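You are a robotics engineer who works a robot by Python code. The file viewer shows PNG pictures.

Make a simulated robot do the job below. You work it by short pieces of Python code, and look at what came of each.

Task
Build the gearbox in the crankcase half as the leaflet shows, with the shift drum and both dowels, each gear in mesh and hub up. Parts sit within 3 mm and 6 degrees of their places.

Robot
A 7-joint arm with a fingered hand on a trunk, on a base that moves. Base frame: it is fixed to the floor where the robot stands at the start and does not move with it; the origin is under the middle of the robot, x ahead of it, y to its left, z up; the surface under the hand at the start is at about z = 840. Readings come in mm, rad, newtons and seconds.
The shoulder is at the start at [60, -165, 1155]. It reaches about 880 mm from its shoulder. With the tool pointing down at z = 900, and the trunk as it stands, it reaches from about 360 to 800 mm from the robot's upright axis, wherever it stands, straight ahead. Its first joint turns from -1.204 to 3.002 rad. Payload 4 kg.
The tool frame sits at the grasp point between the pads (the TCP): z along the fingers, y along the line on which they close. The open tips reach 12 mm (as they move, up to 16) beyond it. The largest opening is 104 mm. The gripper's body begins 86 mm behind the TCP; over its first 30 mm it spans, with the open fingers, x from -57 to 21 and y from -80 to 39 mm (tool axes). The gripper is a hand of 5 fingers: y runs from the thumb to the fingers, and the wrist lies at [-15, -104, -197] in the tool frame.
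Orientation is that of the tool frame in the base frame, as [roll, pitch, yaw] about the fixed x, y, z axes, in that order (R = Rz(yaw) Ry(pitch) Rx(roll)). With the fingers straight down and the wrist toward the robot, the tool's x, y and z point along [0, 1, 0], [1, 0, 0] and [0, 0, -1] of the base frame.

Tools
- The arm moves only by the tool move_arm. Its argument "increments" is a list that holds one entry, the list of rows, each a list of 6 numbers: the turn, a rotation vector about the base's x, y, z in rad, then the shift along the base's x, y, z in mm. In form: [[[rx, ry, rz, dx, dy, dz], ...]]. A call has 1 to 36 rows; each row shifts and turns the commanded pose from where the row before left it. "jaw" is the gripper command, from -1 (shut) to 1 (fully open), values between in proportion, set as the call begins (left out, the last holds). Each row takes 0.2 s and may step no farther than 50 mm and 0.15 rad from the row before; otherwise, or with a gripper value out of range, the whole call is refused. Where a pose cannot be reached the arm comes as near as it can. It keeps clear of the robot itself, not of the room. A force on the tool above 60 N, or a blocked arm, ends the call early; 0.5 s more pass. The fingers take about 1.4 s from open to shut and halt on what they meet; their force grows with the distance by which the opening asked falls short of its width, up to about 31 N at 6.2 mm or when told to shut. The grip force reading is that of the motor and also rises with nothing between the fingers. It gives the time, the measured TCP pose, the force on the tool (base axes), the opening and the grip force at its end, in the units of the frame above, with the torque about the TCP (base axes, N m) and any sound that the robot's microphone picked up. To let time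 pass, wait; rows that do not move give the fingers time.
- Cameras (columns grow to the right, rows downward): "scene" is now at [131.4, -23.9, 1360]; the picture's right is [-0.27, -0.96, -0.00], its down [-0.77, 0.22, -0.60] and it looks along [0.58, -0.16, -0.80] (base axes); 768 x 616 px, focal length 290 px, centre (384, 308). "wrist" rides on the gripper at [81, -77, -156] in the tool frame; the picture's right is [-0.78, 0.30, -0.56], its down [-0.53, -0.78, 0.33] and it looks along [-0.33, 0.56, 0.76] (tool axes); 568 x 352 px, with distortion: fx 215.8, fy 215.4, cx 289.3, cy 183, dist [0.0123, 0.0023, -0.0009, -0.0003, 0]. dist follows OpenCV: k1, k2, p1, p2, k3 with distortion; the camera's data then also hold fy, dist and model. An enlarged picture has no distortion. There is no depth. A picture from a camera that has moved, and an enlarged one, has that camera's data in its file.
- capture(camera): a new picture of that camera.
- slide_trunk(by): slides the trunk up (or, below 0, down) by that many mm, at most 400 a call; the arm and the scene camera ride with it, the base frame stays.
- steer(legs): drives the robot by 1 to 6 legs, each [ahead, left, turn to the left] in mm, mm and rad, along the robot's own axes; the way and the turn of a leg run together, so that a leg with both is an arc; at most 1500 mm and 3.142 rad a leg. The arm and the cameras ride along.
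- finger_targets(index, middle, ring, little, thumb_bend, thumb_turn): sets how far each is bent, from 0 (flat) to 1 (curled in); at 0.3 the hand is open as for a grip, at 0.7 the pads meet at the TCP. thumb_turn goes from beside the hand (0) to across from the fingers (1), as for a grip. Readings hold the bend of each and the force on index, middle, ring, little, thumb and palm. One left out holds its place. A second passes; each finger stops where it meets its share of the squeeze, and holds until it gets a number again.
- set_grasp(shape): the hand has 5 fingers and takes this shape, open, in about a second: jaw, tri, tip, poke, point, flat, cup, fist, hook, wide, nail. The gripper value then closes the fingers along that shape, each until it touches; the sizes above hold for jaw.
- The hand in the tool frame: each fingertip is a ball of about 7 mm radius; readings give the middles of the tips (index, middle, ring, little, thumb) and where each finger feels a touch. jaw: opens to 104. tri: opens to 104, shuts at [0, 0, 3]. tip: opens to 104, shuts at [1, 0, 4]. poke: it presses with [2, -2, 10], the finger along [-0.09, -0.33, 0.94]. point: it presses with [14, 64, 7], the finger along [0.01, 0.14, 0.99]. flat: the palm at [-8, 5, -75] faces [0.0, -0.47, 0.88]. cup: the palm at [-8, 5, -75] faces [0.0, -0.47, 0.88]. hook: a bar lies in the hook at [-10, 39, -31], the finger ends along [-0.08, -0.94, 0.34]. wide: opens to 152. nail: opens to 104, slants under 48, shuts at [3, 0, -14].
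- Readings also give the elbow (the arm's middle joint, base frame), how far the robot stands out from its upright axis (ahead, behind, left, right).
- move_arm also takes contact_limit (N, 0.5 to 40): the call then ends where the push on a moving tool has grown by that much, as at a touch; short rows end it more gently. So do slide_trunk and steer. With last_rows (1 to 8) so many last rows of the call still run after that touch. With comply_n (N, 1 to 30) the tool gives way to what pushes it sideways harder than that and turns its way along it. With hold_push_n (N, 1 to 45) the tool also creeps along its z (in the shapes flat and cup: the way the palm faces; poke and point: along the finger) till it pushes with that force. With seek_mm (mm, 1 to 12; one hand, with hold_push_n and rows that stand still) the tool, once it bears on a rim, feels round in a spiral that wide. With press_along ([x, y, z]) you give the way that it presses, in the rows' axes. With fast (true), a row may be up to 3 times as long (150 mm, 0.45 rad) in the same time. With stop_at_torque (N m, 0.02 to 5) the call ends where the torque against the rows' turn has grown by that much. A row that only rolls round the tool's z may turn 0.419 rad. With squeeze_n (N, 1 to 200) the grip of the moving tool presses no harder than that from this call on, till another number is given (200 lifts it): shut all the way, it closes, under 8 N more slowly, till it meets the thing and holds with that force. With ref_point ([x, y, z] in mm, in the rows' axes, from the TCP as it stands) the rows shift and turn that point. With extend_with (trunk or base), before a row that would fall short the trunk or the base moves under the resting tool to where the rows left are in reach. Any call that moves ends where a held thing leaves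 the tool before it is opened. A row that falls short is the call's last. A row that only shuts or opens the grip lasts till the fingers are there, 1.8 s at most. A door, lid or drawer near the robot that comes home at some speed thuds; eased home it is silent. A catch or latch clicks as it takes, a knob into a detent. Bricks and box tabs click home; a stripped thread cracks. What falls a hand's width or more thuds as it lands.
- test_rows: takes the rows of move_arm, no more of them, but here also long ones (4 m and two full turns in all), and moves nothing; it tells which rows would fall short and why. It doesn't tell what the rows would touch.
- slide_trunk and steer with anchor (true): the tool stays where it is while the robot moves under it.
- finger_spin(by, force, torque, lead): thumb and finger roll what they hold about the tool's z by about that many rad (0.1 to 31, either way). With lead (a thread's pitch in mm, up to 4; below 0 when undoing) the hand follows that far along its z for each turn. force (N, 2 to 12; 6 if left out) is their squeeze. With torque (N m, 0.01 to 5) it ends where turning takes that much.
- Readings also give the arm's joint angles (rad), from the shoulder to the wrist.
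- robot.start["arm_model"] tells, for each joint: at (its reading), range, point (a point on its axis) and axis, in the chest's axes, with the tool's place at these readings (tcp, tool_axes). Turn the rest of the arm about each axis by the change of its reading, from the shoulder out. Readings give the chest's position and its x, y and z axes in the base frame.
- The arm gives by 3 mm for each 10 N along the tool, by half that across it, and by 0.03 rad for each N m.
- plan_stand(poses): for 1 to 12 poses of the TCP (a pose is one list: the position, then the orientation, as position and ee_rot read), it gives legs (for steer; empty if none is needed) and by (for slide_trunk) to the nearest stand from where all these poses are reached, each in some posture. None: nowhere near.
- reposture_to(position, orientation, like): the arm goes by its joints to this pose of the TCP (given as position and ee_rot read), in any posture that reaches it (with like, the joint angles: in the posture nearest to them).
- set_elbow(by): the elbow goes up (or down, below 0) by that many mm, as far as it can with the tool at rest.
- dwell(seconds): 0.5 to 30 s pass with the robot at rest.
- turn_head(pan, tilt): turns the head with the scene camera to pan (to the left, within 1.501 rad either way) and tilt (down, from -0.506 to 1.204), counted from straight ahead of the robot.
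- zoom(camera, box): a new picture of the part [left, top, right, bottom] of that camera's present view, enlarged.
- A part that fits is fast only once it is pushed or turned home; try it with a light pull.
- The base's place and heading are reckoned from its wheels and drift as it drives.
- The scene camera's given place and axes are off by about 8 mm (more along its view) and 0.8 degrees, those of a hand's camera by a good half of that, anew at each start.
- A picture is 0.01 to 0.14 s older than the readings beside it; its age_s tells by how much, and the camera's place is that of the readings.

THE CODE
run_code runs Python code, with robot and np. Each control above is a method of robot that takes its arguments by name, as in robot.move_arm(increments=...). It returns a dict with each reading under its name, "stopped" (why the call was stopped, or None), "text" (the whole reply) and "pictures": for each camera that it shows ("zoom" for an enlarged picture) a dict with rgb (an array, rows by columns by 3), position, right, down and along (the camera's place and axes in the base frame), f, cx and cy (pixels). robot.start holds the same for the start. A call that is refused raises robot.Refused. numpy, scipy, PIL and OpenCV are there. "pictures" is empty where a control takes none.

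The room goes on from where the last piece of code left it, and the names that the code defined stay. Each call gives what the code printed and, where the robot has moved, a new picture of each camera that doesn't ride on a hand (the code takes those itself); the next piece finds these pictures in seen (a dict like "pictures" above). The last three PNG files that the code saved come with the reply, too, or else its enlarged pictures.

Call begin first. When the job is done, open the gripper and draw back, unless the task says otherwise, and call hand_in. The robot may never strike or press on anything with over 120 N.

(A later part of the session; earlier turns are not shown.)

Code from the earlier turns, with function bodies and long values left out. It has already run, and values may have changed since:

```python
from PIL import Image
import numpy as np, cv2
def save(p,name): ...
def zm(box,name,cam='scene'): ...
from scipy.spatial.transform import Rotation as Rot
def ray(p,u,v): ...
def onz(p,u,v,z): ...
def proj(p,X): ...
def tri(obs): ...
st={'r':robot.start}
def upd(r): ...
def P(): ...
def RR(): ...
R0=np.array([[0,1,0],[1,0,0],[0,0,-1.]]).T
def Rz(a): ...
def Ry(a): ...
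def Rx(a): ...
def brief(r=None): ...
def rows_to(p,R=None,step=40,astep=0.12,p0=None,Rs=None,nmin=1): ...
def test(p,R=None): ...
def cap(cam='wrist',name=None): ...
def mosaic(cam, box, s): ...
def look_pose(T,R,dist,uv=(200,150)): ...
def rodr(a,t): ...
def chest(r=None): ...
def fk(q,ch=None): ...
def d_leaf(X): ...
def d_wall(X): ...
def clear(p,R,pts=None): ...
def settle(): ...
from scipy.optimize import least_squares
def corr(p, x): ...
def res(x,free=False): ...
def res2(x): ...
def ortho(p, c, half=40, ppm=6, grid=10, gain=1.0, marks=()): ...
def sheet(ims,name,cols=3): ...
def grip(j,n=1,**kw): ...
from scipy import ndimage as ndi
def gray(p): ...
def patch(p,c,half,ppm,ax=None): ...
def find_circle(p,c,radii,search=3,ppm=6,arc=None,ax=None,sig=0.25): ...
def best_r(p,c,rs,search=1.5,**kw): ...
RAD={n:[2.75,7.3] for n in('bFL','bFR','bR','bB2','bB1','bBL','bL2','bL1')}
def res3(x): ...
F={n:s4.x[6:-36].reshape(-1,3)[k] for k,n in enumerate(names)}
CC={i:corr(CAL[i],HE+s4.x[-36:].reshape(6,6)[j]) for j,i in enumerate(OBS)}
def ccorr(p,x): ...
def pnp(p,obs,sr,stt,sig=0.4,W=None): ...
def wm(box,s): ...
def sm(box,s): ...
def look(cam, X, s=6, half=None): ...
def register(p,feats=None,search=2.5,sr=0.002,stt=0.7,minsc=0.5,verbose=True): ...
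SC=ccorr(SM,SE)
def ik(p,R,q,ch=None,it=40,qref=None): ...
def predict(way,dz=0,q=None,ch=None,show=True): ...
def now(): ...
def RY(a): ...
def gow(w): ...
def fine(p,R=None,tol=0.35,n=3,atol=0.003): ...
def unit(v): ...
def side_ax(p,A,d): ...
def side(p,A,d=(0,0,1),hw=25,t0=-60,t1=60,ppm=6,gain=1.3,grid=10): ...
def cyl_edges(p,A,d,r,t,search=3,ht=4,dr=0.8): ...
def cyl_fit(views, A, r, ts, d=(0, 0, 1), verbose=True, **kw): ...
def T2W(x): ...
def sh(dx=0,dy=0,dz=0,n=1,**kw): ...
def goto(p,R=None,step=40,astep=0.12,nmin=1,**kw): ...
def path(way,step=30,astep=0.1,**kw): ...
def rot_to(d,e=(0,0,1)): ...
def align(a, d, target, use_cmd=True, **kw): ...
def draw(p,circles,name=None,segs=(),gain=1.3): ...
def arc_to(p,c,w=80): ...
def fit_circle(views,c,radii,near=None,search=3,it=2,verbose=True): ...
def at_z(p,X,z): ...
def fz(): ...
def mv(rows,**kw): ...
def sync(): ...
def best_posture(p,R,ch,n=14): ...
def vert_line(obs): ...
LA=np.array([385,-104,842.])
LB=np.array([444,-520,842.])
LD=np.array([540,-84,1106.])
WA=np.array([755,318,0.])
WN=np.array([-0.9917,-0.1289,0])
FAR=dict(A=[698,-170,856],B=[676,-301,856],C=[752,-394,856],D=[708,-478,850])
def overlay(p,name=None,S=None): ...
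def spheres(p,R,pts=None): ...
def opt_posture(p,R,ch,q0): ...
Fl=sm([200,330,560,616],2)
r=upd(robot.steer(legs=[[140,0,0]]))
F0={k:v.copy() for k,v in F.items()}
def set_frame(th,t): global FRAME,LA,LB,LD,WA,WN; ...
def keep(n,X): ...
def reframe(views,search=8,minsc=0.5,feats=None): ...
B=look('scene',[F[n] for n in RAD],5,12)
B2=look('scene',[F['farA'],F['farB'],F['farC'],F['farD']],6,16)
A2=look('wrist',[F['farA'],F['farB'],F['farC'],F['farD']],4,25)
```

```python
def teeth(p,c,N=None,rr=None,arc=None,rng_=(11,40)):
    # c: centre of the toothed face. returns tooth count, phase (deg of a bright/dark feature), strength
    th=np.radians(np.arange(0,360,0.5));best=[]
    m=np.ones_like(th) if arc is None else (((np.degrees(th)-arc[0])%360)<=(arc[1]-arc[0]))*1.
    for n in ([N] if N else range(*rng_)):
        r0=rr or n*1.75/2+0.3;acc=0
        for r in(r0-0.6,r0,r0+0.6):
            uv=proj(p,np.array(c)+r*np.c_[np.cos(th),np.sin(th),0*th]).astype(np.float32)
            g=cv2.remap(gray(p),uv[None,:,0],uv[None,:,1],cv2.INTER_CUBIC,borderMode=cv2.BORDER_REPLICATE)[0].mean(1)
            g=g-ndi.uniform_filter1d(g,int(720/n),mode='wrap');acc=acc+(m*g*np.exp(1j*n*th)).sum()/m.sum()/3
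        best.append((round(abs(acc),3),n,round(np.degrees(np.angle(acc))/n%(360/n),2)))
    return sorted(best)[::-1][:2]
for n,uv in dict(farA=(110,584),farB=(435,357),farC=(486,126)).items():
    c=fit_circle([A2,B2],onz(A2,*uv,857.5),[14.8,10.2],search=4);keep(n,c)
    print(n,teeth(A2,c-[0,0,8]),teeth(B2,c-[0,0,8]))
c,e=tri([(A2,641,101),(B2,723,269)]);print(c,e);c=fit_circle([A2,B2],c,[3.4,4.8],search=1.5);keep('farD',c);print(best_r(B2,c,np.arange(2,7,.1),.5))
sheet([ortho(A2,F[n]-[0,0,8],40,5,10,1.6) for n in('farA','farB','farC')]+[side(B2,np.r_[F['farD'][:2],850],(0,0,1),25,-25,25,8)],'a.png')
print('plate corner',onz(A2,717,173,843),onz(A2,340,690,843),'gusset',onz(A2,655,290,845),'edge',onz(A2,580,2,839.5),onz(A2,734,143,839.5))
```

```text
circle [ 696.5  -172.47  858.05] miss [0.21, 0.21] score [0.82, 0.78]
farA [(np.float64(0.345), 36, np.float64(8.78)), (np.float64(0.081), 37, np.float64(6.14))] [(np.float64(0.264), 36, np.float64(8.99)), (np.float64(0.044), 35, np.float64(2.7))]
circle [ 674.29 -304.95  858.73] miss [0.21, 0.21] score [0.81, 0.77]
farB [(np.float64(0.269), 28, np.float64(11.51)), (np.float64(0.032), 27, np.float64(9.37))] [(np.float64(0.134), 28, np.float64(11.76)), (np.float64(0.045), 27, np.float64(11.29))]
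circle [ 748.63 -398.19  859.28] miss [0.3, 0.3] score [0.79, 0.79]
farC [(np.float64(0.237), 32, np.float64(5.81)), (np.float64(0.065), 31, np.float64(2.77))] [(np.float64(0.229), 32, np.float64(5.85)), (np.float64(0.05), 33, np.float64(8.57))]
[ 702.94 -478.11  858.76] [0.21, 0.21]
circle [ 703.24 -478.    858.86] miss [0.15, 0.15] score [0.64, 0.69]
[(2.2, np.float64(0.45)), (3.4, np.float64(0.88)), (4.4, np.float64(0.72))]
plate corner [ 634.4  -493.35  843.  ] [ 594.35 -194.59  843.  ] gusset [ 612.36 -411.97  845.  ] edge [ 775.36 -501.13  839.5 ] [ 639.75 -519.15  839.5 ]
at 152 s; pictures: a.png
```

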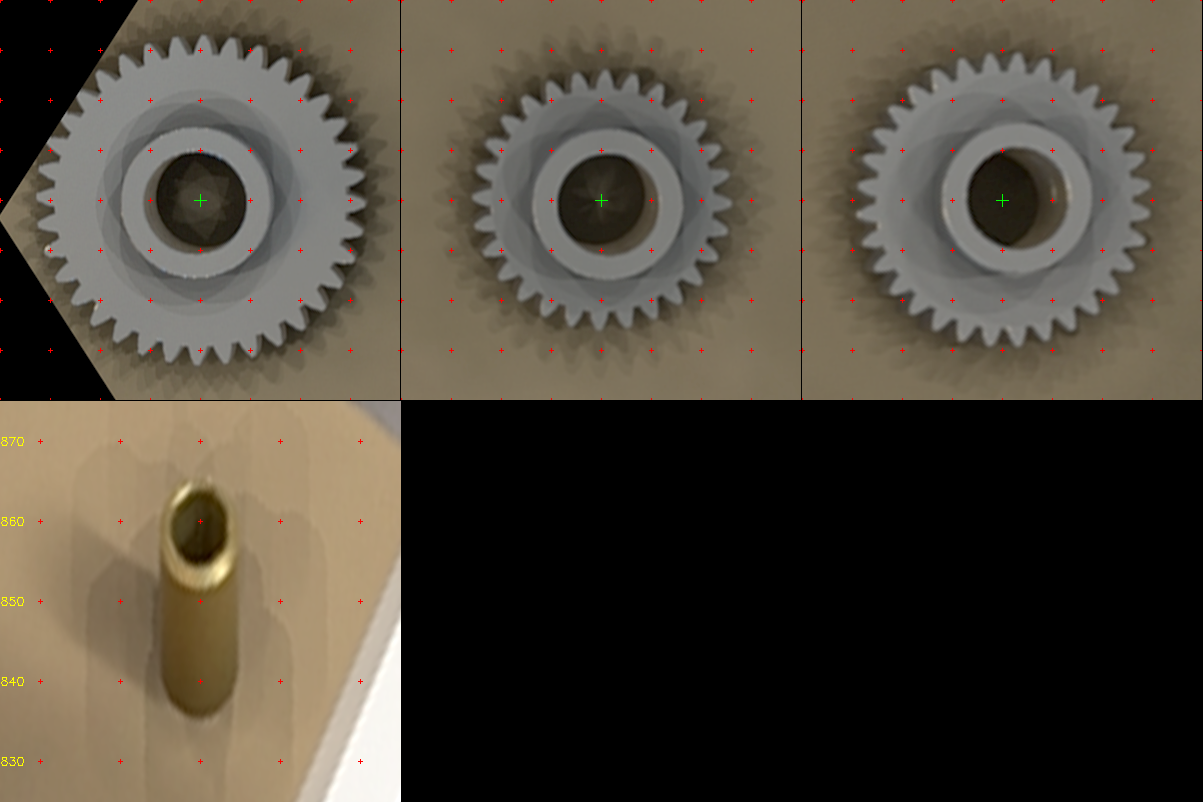

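```python
a=F['farA'].copy();RA=RY(-62)
predict([([a[0],a[1],1200],RA),([a[0],a[1],1050],RA),([a[0],a[1],950],RA),([a[0],a[1],860],RA)])
goto([a[0],a[1],1200],RA,jaw=-0.1);now();goto([a[0],a[1],1050],RA,step=25);now()
predict([([a[0],a[1],950],RA),([a[0],a[1],860],RA)])
```

```text
to [ 696.5  -172.47 1200.  ] err 0.0 q [ 2.    0.5  -2.05  2.13 -1.7   1.72 -0.52] elbow [ 592. -381. 1519.] min clear leaf,wall [128.  43.]
  to [ 696.5  -172.47 1050.  ] err 0.0 q [ 1.7   0.4  -2.23  2.01 -1.99  1.57 -0.36] elbow [ 628. -351. 1430.] min clear leaf,wall [96. 43.]
  to [ 696.5  -172.47  950.  ] err 0.0 q [ 1.49  0.32 -2.32  1.82 -2.14  1.47 -0.3 ] elbow [ 635. -326. 1361.] min clear leaf,wall [51. 43.]
  to [ 696.5  -172.47  860.  ] err 0.0 q [ 1.3   0.24 -2.37  1.58 -2.23  1.36 -0.3 ] elbow [ 627. -300. 1297.] min clear leaf,wall [42. 43.]
q [2.002, 0.504, -2.033, 2.14, -1.693, 1.742, -0.515] elbow [592.0, -377.8, 1515.4] clear [150.  46.]
q [1.702, 0.403, -2.218, 2.023, -1.988, 1.588, -0.356] elbow [625.9, -350.6, 1424.3] clear [94. 45.]
  to [ 696.5  -172.47  950.  ] err 0.0 q [ 1.5   0.33 -2.31  1.83 -2.14  1.47 -0.31] elbow [ 634. -328. 1359.] min clear leaf,wall [51. 41.]
  to [ 696.5  -172.47  860.  ] err 0.0 q [ 1.3   0.25 -2.36  1.59 -2.24  1.36 -0.3 ] elbow [ 627. -302. 1295.] min clear leaf,wall [42. 43.]
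at 156 s; pictures: scene
```

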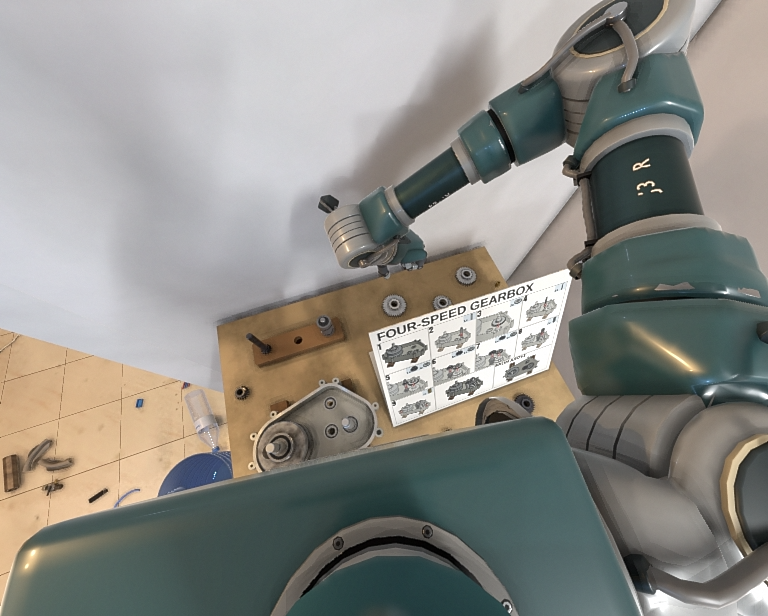

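```python
def W2T(X): return (np.array(X,float)-P())@RR()
goto([a[0],a[1],960],RA,step=20);now();goto([a[0],a[1],890],RA,step=10,contact_limit=5);settle();now();brief()
A=look('wrist',[a],4,45)
c,sc=find_circle(A,np.r_[a[:2],857.8],[14.8,10.2],4);print(c,sc,best_r(A,c,np.arange(9,16,.05),.5),W2T(c))
draw(A,[(c,14.8)],'a.png');
B=look('scene',[a,a+[0,0,250]],3,40);overlay(B,'b.png');
```

```text
q [1.491, 0.361, -2.255, 1.868, -2.15, 1.534, -0.328] elbow [629.5, -335.5, 1355.3] clear [54. 44.]
q [1.299, 0.333, -2.241, 1.684, -2.279, 1.485, -0.351] elbow [618.2, -327.3, 1296.4] clear [42. 45.]
stopped: None | time=161.1 position=[695.6, -172.3, 890.0] ee_rot=[-3.141, 0.001, 0.485] ft_force=[0.2, 0.0, 0.3] ft_torque=[0.0, 0.0, 0.01] grip_width=45.0 gripper_force=0.0 finger forces=[0.0, 0.0, 0.0, 0.0, 0.0, 0.1]
[ 696.97 -172.95  857.8 ] 0.7936652898788452 [(10.05, np.float64(0.87)), (12.1, np.float64(0.34)), (12.5, np.float64(0.32)), (12.95, np.float64(0.35)), (14.5, np.float64(0.67)), (14.8, np.float64(0.76))] [ 0.94  1.23 32.2 ]
at 161 s; pictures: scene, a.png, b.png
```

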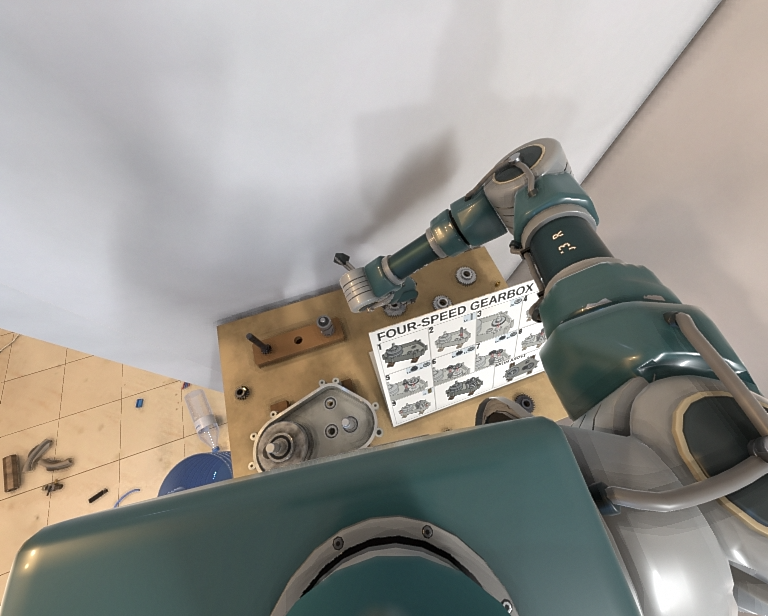

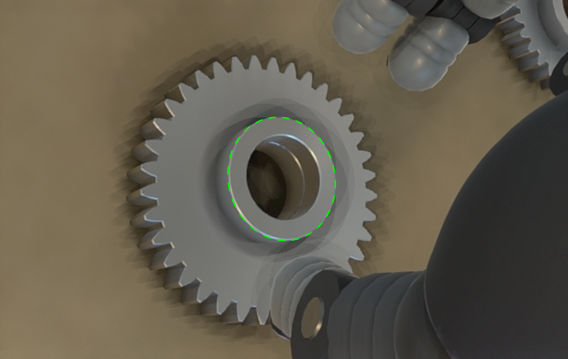

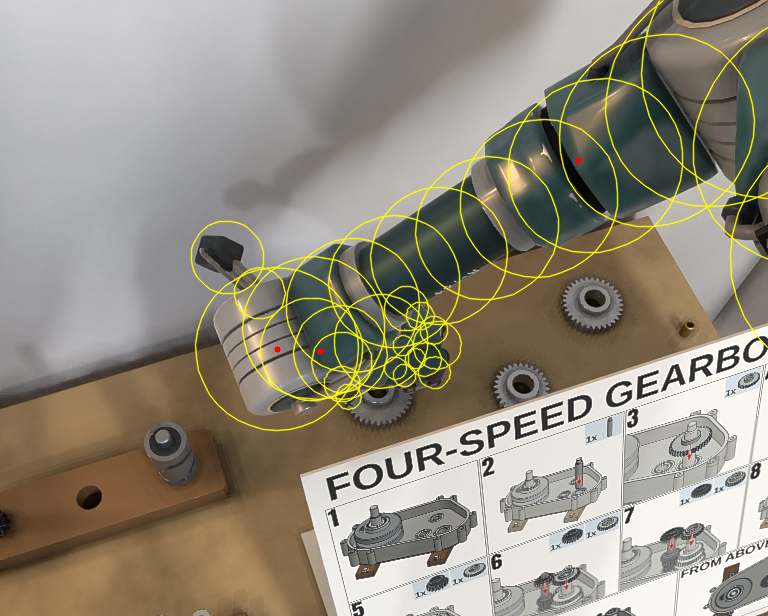

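```python
goto([c[0],c[1],868],RA,step=8,contact_limit=4);print(P(),fz())
r=sh(0,0,-12,12,contact_limit=2);print(P(),fz());print(st['r']['finger forces'],st['r']['fingertips'],st['r'].get('touch'));now()
A=look('wrist',[a],4,45);save(A,'a.png')
```

```text
[ 696.6 -172.4  869.7] [ 0.19 -0.27 -0.11]
STOP/SHORT: stopped in row 9: the force on the tool changed by as much as was asked; the commanded pose now lies on the row's line, as far along as the tool got 6.4 0.004
[ 696.2 -172.9  862.4] [-0.02 -0.17  0.43]
[0.0, 0.5, 0.0, 0.1, 0.0, 0.0] [[8.6, 31.1, 4.1], [-8.8, 30.8, 4.4], [-24.8, -7.4, -54.9], [-35.6, -9.2, -61.7], [-0.8, -31.1, 2.8]] [None, [-8.6, 29.5, 12.0], None, None, None]
q [1.243, 0.307, -2.255, 1.599, -2.307, 1.442, -0.354] elbow [617.1, -318.6, 1276.9] clear [43. 44.]
at 166 s; pictures: scene, a.png
```

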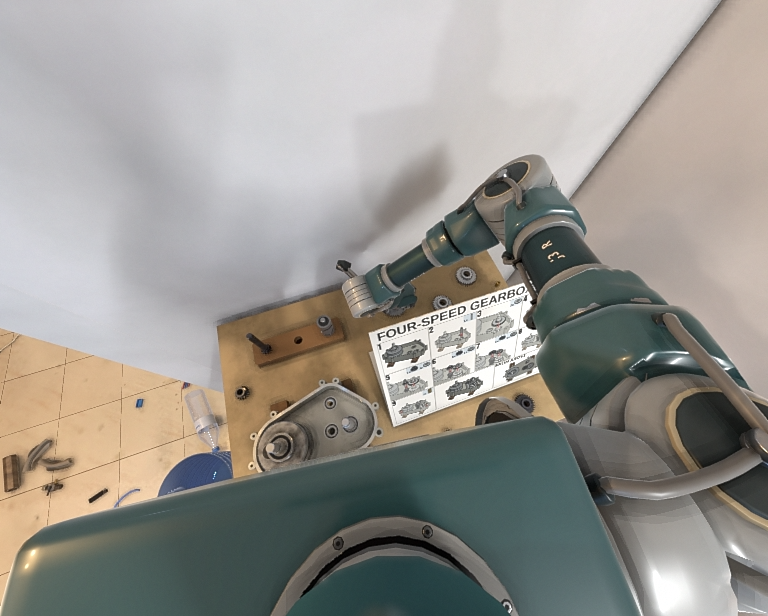

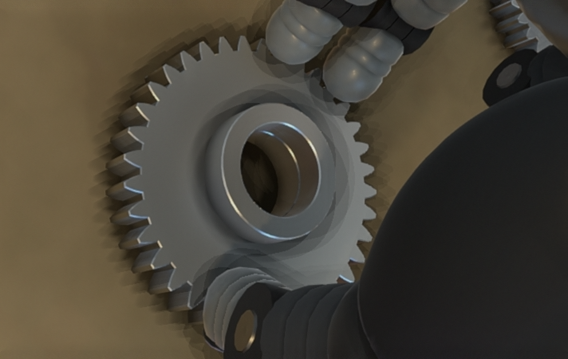

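```python
def RP(yaw,pit=0,roll=0): return Rz(yaw)@Ry(pit)@Rx(roll)@R0
def hand():
    r=st['r'];print('  w',r['grip_width'],'F',r['gripper_force'],r['finger forces'],'tips',[r['fingertips'][i] for i in(0,1,4)],'touch',[ (r.get('touch') or [None]*5)[i] for i in range(5)])
RA=RP(-62,-2)
goto([c[0],c[1],861.8],RA,nmin=2);print(P(),fz());hand()
grip(-1,squeeze_n=14);print(P(),fz());hand()
A=look('wrist',[a],4,45);save(A,'a.png')
sh(0,0,8,4);print(P(),fz());hand()
A=look('wrist',[a],4,45);save(A,'b.png')
```

```text
[ 696.6 -172.7  862. ] [-0.23  0.03  0.89]
  w 46.8 F 0.0 [0.0, 0.0, 0.1, 0.1, 0.8, 0.0] tips [[8.6, 31.1, 4.1], [-8.8, 30.8, 4.4], [0.3, -31.5, 2.9]] touch [None, None, None, None, [-2.7, -32.3, 11.2]]
[ 698.1 -171.7  862. ] [ 1.12 -0.7   3.63]
  w 18.5 F 13.4 [6.7, 5.8, 0.0, 0.0, 10.1, 0.0] tips [[9.7, 10.4, 4.9], [-9.5, 12.4, 4.5], [0.2, -24.6, 2.6]] touch [[6.4, 7.4, 4.7], [-7.7, 8.2, 5.4], None, None, [-0.2, -19.3, 4.4]]
[ 696.1 -171.1  867.6] [-0.08 -0.3  -2.32]
  w 12.8 F 13.8 [7.3, 5.4, 0.0, 0.0, 7.6, 0.0] tips [[8.4, 6.9, 2.6], [-9.8, 10.1, 3.1], [0.4, -18.0, 2.3]] touch [[4.0, 8.7, 11.3], [-5.5, 7.9, 10.9], None, None, [-4.6, -20.0, 10.4]]
at 172 s; pictures: scene, a.png, b.png
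```

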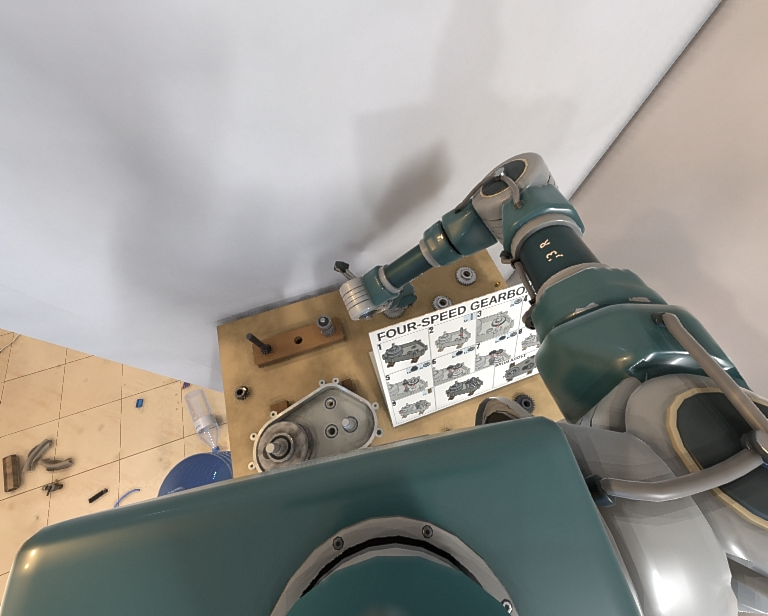

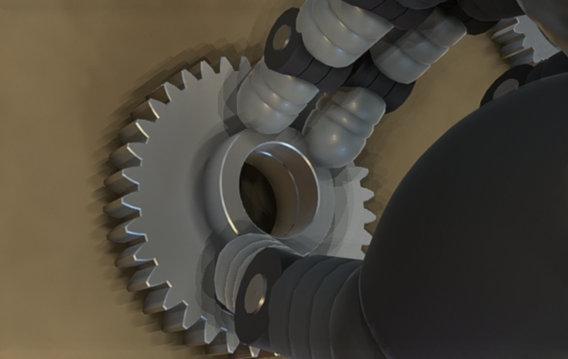

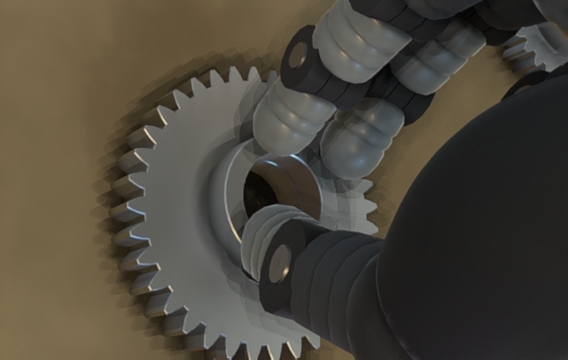

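```python
r=sh(0,0,-4,4,contact_limit=3);print(P(),fz());hand()
A=look('wrist',[a],5,45);save(A,'a.png')
grip(-0.1);print(P(),fz());hand();sh(0,0,25,3);settle()
A=look('wrist',[a],4,45)
c,sc=find_circle(A,np.r_[a[:2],858.3],[14.8,10.1],9);print(c,sc,W2T(c));draw(A,[(c,14.8)],'b.png');
```

```text
STOP/SHORT: stopped in row 4: the force on the tool changed by as much as was asked; the commanded pose now lies on the row's line, as far along as the tool got 2.6 0.009
[ 696.5 -173.2  868.3] [ 0.32 -0.49  0.84]
  w 15.4 F 9.7 [2.2, 2.6, 0.0, 0.0, 4.7, 0.0] tips [[9.1, 6.6, 3.4], [-8.9, 10.5, 3.8], [-0.5, -19.8, 2.0]] touch [[5.7, 7.0, 10.8], [-4.8, 7.5, 9.6], None, None, [-0.9, -20.6, 10.1]]
[ 696.4 -172.8  867.9] [0.17 0.46 0.35]
  w 46.9 F 0.0 [0.0, 0.0, 0.0, 0.1, 0.0, 0.0] tips [[8.1, 30.0, 4.2], [-9.2, 29.5, 3.7], [0.5, -31.8, 3.8]] touch [None, None, None, None, None]
[ 695.08 -166.94  858.3 ] 0.7340551614761353 [ 0.65 -7.5  34.57]
at 178 s; pictures: scene, a.png, b.png
```

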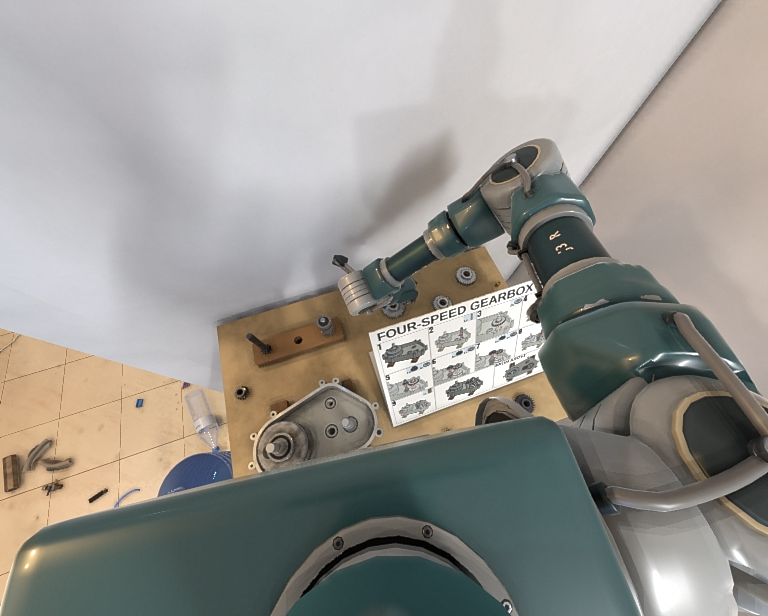

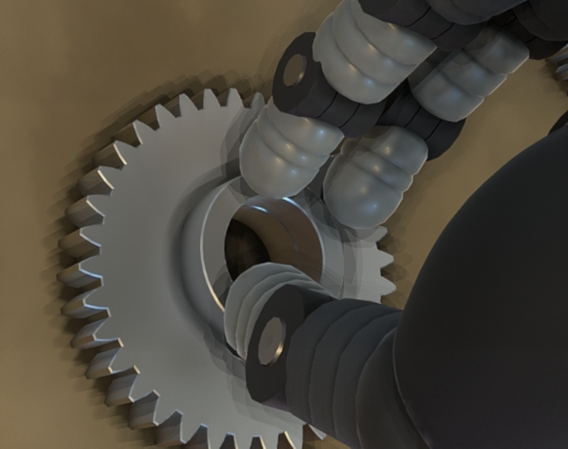

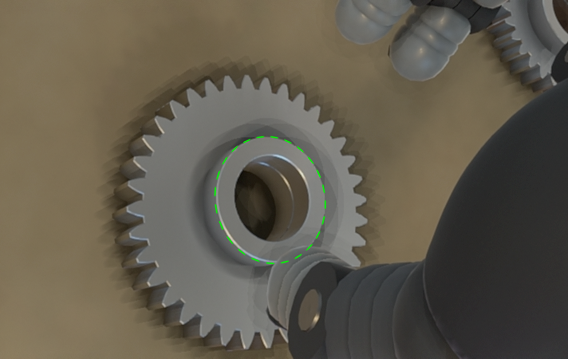

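```python
RA=RP(-62,-0.5)
goto([c[0],c[1],880],RA,jaw=0.62,nmin=3);hand()
goto([c[0],c[1],858],RA,step=8,contact_limit=4);print(P(),fz())
r=sh(0,0,-10,10,contact_limit=2.5);print(P(),fz());hand();now()
A=look('wrist',[a],3.5,60);save(A,'a.png');c2,sc=find_circle(A,np.r_[c[:2],858.3],[14.8,10.1],4);print(W2T(c2),sc)
```

```text
w 84.2 F 0.1 [0.1, 0.0, 0.1, 0.1, 0.0, 0.0] tips [[9.0, 48.8, 4.4], [-8.8, 49.3, 3.9], [-0.4, -50.0, 3.8]] touch [None, None, None, None, None]
[ 695.3 -167.3  857.8] [ 0.07 -0.07 -0.04]
STOP/SHORT: stopped in row 8: the force on the tool changed by as much as was asked; the commanded pose now lies on the row's line, as far along as the tool got 3.2 0.006
[ 694.8 -166.   851. ] [-0.24  0.06  1.6 ]
  w 84.3 F 0.0 [0.1, 1.6, 0.0, 0.0, 0.2, 0.1] tips [[9.0, 48.8, 4.4], [-8.8, 49.3, 3.9], [-0.4, -50.0, 3.8]] touch [None, [-11.7, 50.0, 12.3], None, None, None]
q [1.213, 0.278, -2.255, 1.557, -2.316, 1.445, -0.346] elbow [614.2, -307.9, 1268.1] clear [40. 45.]
[-0.32  0.87 -7.29] 0.6321007609367371
at 184 s; pictures: scene, a.png
```

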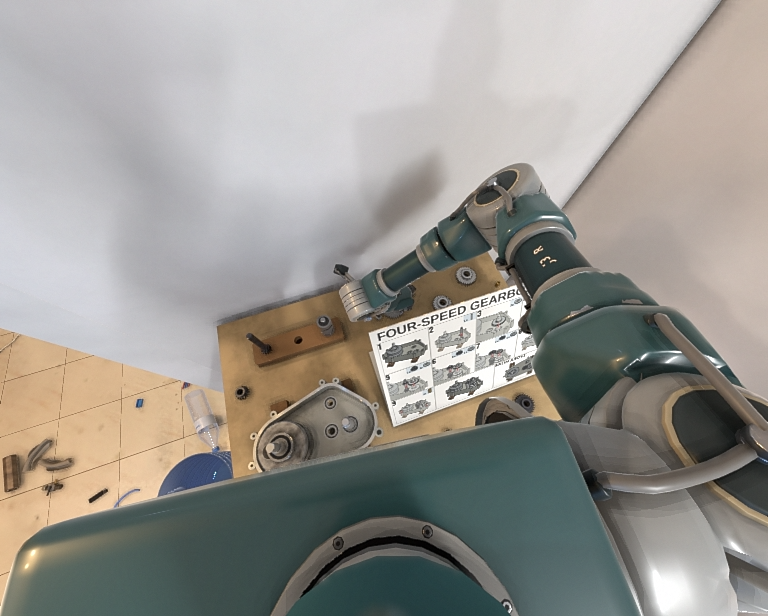

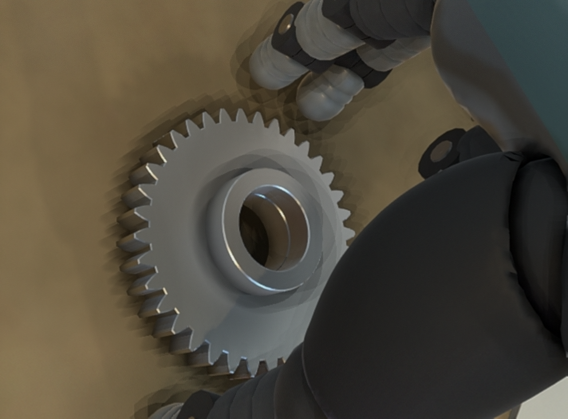

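```python
sh(0,0,0.4);grip(0.35);print(P(),fz());hand()
grip(-1,squeeze_n=12);print(P(),fz());hand()
sh(0,0,8,4);print(P(),fz());hand()
def held(zt,radii,p=None,search=4,xy=(0,0)):
    # hub top circle of a held gear at tool depth zt
    p=p or look('wrist',[T2W([0,0,0])],4,48);R=RR();ax=(R[:,0],-R[:,1])
    c,sc=find_circle(p,T2W([xy[0],xy[1],zt]),radii,search,ax=ax);return p,c,sc
A,c1,sc=held(-7,[14.8,10.1]);print(W2T(c1),sc);save(A,'a.png')
upd(robot.dwell(seconds=10));print(P(),fz());hand()
A,c1,sc=held(-7,[14.8,10.1]);print(W2T(c1),sc);save(A,'b.png')
```

```text
[ 695.5 -165.7  851.7] [0.14 0.2  1.05]
  w 71.1 F 0.1 [0.0, 0.4, 0.0, 0.0, 0.6, 0.0] tips [[8.4, 41.6, 4.3], [-8.2, 41.4, 3.4], [-0.2, -42.8, 2.7]] touch [None, None, None, None, [3.7, -48.1, 11.2]]
[ 695.3 -166.9  851.5] [ 0.06 -0.01  1.21]
  w 58.4 F 12.3 [5.9, 5.6, 0.1, 0.1, 13.3, 0.0] tips [[9.6, 35.8, 3.8], [-9.0, 36.7, 3.3], [-0.1, -38.0, 2.7]] touch [[7.9, 31.1, 5.2], [-8.5, 32.0, 4.4], None, None, [-0.6, -33.5, 4.7]]
[ 694.3 -166.7  859.7] [-0.02  0.51 -2.49]
  w 58.4 F 11.8 [5.8, 5.5, 0.0, 0.1, 11.9, 0.0] tips [[9.6, 35.8, 3.8], [-9.0, 36.7, 3.3], [-0.1, -38.0, 2.7]] touch [[7.7, 31.2, 3.8], [-8.1, 32.0, 3.6], None, None, [-0.1, -32.8, 2.4]]
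[-2.15  0.37 -7.  ] 0.5757994651794434
[ 694.6 -166.6  859.5] [ 0.17 -0.19 -2.63]
  w 58.7 F 12.0 [5.9, 5.9, 0.1, 0.0, 12.4, 0.0] tips [[7.9, 34.6, 3.5], [-9.0, 36.7, 3.3], [0.4, -37.8, 2.7]] touch [[7.7, 30.6, 2.8], [-7.5, 31.8, 4.1], None, None, [0.1, -32.8, 2.4]]
[-1.81  0.02 -7.  ] 0.6067594289779663
at 200 s; pictures: scene, a.png, b.png
```

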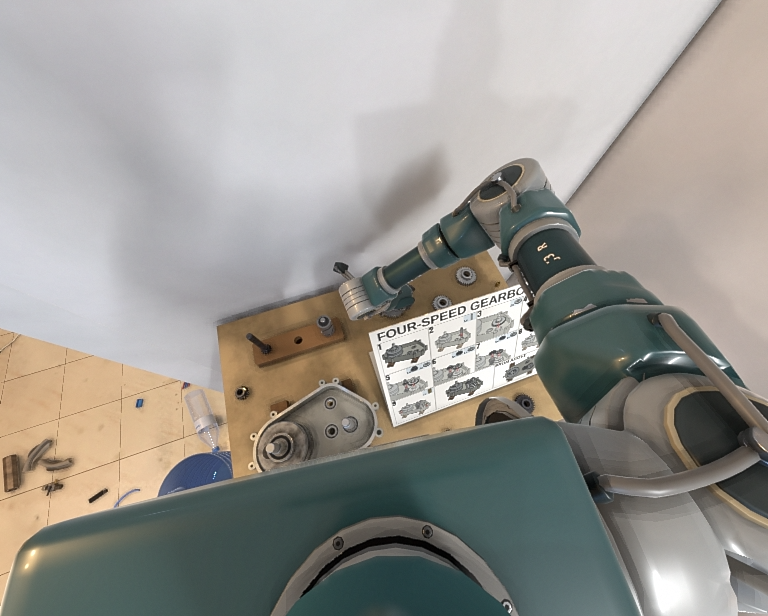

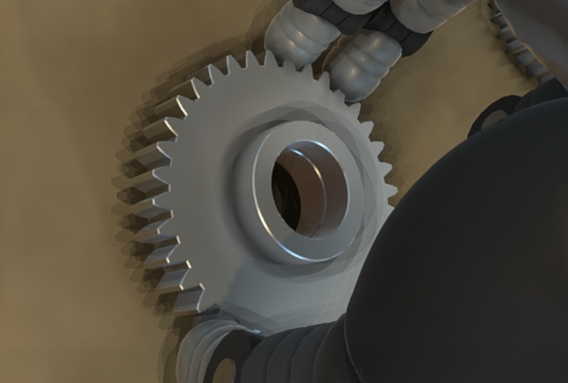

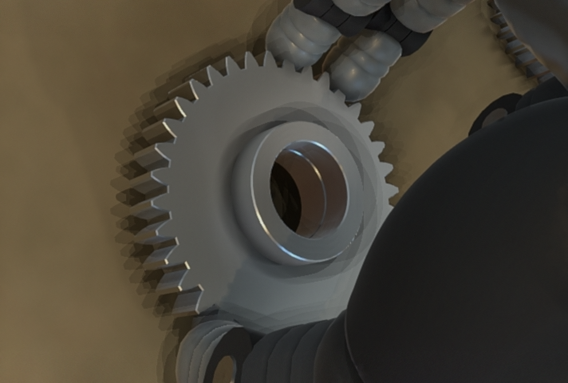

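```python
GP=dict(add=1.3,ded=2.0,w0=1.15,sl=0.36,hub=8.0)
def gear_model(N,silver,G=GP):
    # origin: centre of the toothed top face; returns points, tangents, kind
    rp=N*1.75/2;pts=[];tan=[];kind=[]
    for k in range(N):
        th=2*np.pi*k/N;er=np.array([np.cos(th),np.sin(th),0]);et=np.array([-np.sin(th),np.cos(th),0])
        for s in(-1,1):
            for dr in(-0.9,-0.1,0.7):
                pts.append(er*(rp+dr)+s*et*(G['w0']-G['sl']*dr));tan.append(unit(er-s*et*G['sl']));kind.append(0)
        pts.append(er*(rp+G['add']));tan.append(et);kind.append(1)
        th+=np.pi/N;pts.append(np.array([np.cos(th),np.sin(th),0])*(rp-G['ded']));tan.append(np.array([-np.sin(th),np.cos(th),0]));kind.append(2)
    for r,kk in zip(((14.8,10.15) if silver else (11.55,7.6)),(3,4)):
        for th in np.linspace(0,2*np.pi,60,endpoint=False):
            pts.append([r*np.cos(th),r*np.sin(th),G['hub']]);tan.append([-np.sin(th),np.cos(th),0]);kind.append(kk)
    return np.array(pts,float),np.array(tan,float),np.array(kind)
def sample(p,uv):
    g=gray(p);s=uv.shape[:-1];u=uv.reshape(-1,2)
    return np.stack([ndi.map_coordinates(g[...,k],[u[:,1],u[:,0]],order=1,mode='nearest') for k in range(3)],-1).reshape(*s,3)
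def icp(views,model,c,Rm,ranges=(1.5,1.0,0.7,0.5,0.4),prior=(3,3,3,.2,.2,.3),masks=None,verbose=True):
    pts,tan,kind=model;c=np.array(c,float);Rm=np.array(Rm);c00=c.copy();R00=Rm.copy()
    for rg in ranges:
        data=[]
        for vi,p in enumerate(views):
            X=c+pts@Rm.T;uv=proj(p,X);t2=proj(p,X+0.3*tan@Rm.T)-uv;t2/=np.linalg.norm(t2,axis=1)[:,None];n2=np.c_[-t2[:,1],t2[:,0]]
            k=p['f']/((c-p['position'])@p['along']);L=max(2.0,rg*k);s=np.arange(-L-2,L+2.01,0.25)
            g=sum(sample(p,uv[:,None]+s[None,:,None]*n2[:,None]+o*t2[:,None]) for o in(-1,0,1))/3
            e=np.linalg.norm(ndi.gaussian_filter1d(g,3,axis=1,order=1),axis=2)*4
            e2=e*np.exp(-.5*(s/L)**2)*(np.abs(s)<=L);j=np.argmax(e2,1);ii=np.arange(len(j))
            for _ in range(4): j=np.clip(j+np.where(e[ii,np.minimum(j+1,len(s)-1)]>e[ii,j],1,np.where(e[ii,np.maximum(j-1,0)]>e[ii,j],-1,0)),0,len(s)-1)
            st_=e[ii,j];h,w=p['rgb'].shape[:2]
            wt=st_/(st_+0.08)*(st_>0.025)*(np.abs(s[j])<L+0.5)*(uv[:,0]>4)*(uv[:,0]<w-4)*(uv[:,1]>4)*(uv[:,1]<h-4)
            if masks and masks[vi] is not None: wt=wt*masks[vi](X,uv)
            data.append((p,uv+s[j][:,None]*n2,n2,wt))
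        def f(x):
            Rn=Rot.from_rotvec(x[3:]).as_matrix()@Rm;X=c+x[:3]+pts@Rn.T
            return np.r_[np.concatenate([wt*((proj(p,X)-q)*n2).sum(1)/0.5 for p,q,n2,wt in data]),np.r_[c+x[:3]-c00,Rot.from_matrix(Rn@R00.T).as_rotvec()]/prior]
        s_=least_squares(f,np.zeros(6),loss='cauchy',x_scale=[1,1,1,.03,.03,.03]);c=c+s_.x[:3];Rm=Rot.from_rotvec(s_.x[3:]).as_matrix()@Rm
    r=s_.fun[:-6]*0.5;W=np.concatenate([d[3] for d in data]);K=np.tile(kind,len(views));ok=W>0.3
    inl=(np.abs(r/np.maximum(W,1e-6))<0.8)&ok
    if verbose: print('  fit c',c,'tilt deg',np.degrees(Rm[:2,2]).round(1),'phase',round(np.degrees(np.arctan2(Rm[1,0],Rm[0,0])),2),'inl',inl.sum(),'/',len(W))
    icp.last=(r/np.maximum(W,1e-6),ok,K,inl.mean())
    return c,Rm
def draw_model(p,model,c,Rm,name=None,im=None,col=(0,255,0),gain=1.4,up=1):
    if im is None:
        im=np.ascontiguousarray((255*(p['rgb']/255.)**(1/gain)).astype(np.uint8))
        if up!=1: im=cv2.resize(im,None,fx=up,fy=up,interpolation=cv2.INTER_CUBIC)
    for uv in proj(p,c+model[0]@Rm.T): cv2.circle(im,tuple((((uv+.5)*up-.5)*16).astype(int)),10,col,-1,cv2.LINE_AA,4)
    if name: Image.fromarray(im).save(name)
    return im
ims=[]
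for n,N,ph in[('farA',36,8.8),('farC',32,5.8)]:
    m=gear_model(N,True);cg,Rg=icp([A2,B2],m,F[n]-[0,0,8],Rz(ph));r,ok,K,_=icp.last
    sg=np.tile(np.array([1]*len(m[2])),2);print([round(float(np.median(r[ok&(K==k)])),2) for k in range(1,5)])
    ims.append(draw_model(B2,m,cg,Rg,up=4))
uv=proj(B2,F['farA']).astype(int)*4;Image.fromarray(ims[0][uv[1]-330:uv[1]+330,uv[0]-330:uv[0]+330]).save('a.png')
A=look('wrist',[T2W([0,0,0])],5,52)
m36=gear_model(36,True);best=None
for tx in(-8,0,8):
  for ph in(0,3.3,6.6):
    R1=Rot.from_rotvec(RR()[:,1]*np.radians(tx)).as_matrix()@Rz(ph)
    cg,Rg=icp([A],m36,T2W([-1,0,1]),R1,verbose=False)
    if best is None or icp.last[3]>best[0]: best=(icp.last[3],cg,Rg)
cg,Rg=icp([A],m36,best[1],best[2],ranges=(0.6,0.4));print(W2T(cg),np.degrees(RR().T@Rg[:,2])[:2]);draw_model(A,m36,cg,Rg,'b.png',up=1.5);
```

```text
fit c [ 696.54 -172.48  850.19] tilt deg [0.1 0.1] phase 8.91 inl 725 / 816
[-0.5, 0.25, 0.01, 0.25]
  fit c [ 748.66 -398.17  851.35] tilt deg [0.1 0. ] phase 5.86 inl 696 / 752
[-0.01, 0.25, 0.24, 0.49]
  fit c [ 692.92 -168.24  857.29] tilt deg [-1.5 -0.7] phase -1.55 inl 254 / 408
[-2.26  0.65  2.21] [-1.46  0.43]
at 200 s; pictures: a.png, b.png
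```

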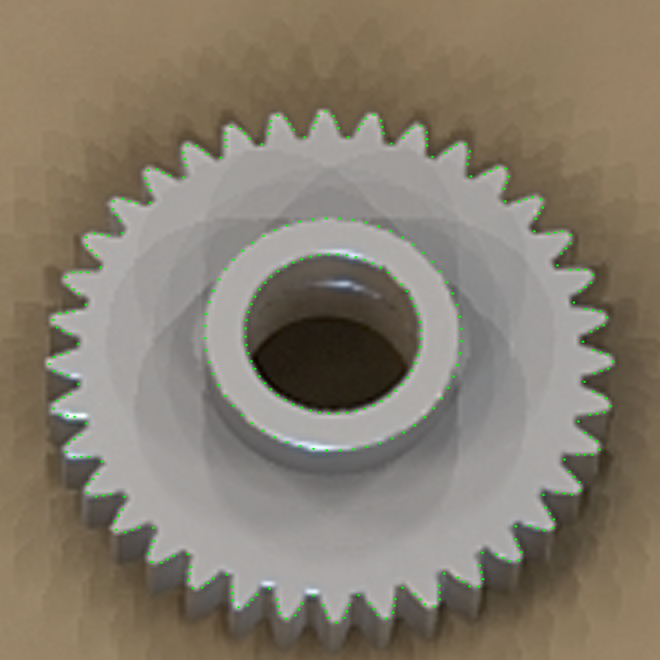

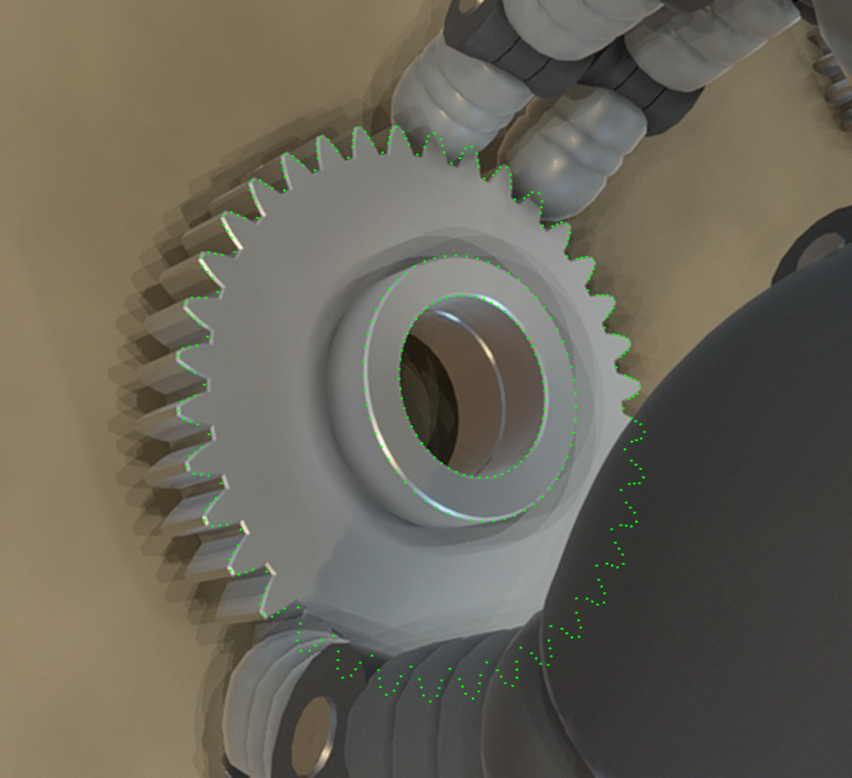

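```python
Mp=look('scene',[[720,310,840],[720,-60,840],[440,290,840],[440,-60,840]],3,8)
im=ortho(Mp,[580,130,840],190,2.4,0,1.1);n=im.shape[0]
for x in range(400,780,20):
    for y in range(-60,330,20):
        u=int((n-1)/2+(130-y)*2.4);v=int((n-1)/2+(580-x)*2.4);cv2.drawMarker(im,(u,v),(255,0,0),0,4)
        if x==740 and y%40==0: cv2.putText(im,str(y),(u-12,v-6),0,.4,(0,0,255),1)
        if y==300 and x%40==0: cv2.putText(im,str(x),(u-35,v+4),0,.4,(0,0,255),1)
Image.fromarray(im).save('a.png')
```

```text
at 200 s; pictures: a.png
```

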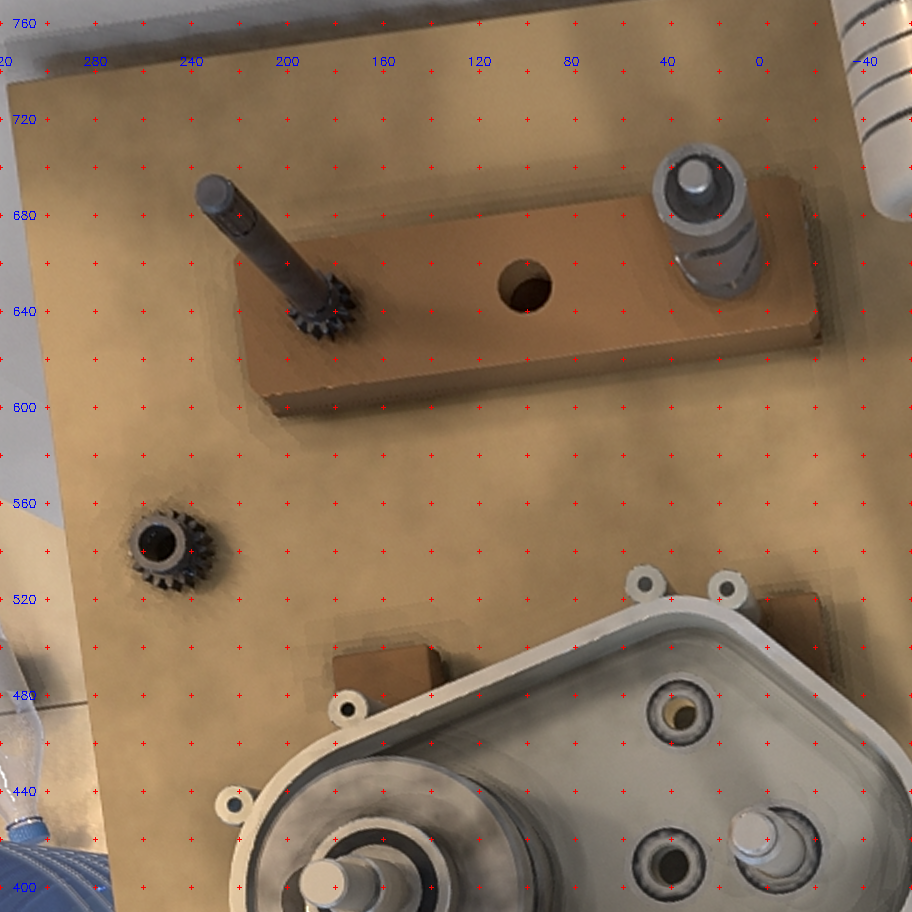

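```python
im=ortho(CC[1],[415,60,918.8],150,3.2,0,1.3);n=im.shape[0]
for x in range(280,570,20):
    for y in range(-80,220,20):
        u=int((n-1)/2+(60-y)*3.2);v=int((n-1)/2+(415-x)*3.2);cv2.drawMarker(im,(u,v),(255,0,0),0,4)
        if x==540: cv2.putText(im,str(y),(u-12,v-6),0,.4,(0,0,255),1)
        if y==200: cv2.putText(im,str(x),(u-30,v+4),0,.4,(0,0,255),1)
Image.fromarray(im).save('a.png')
sheet([side(SC,[395.5,127.2,950],(0,0,1),70,-90,90,3.5,1.1)],'b.png')
```

```text
at 200 s; pictures: a.png, b.png
```

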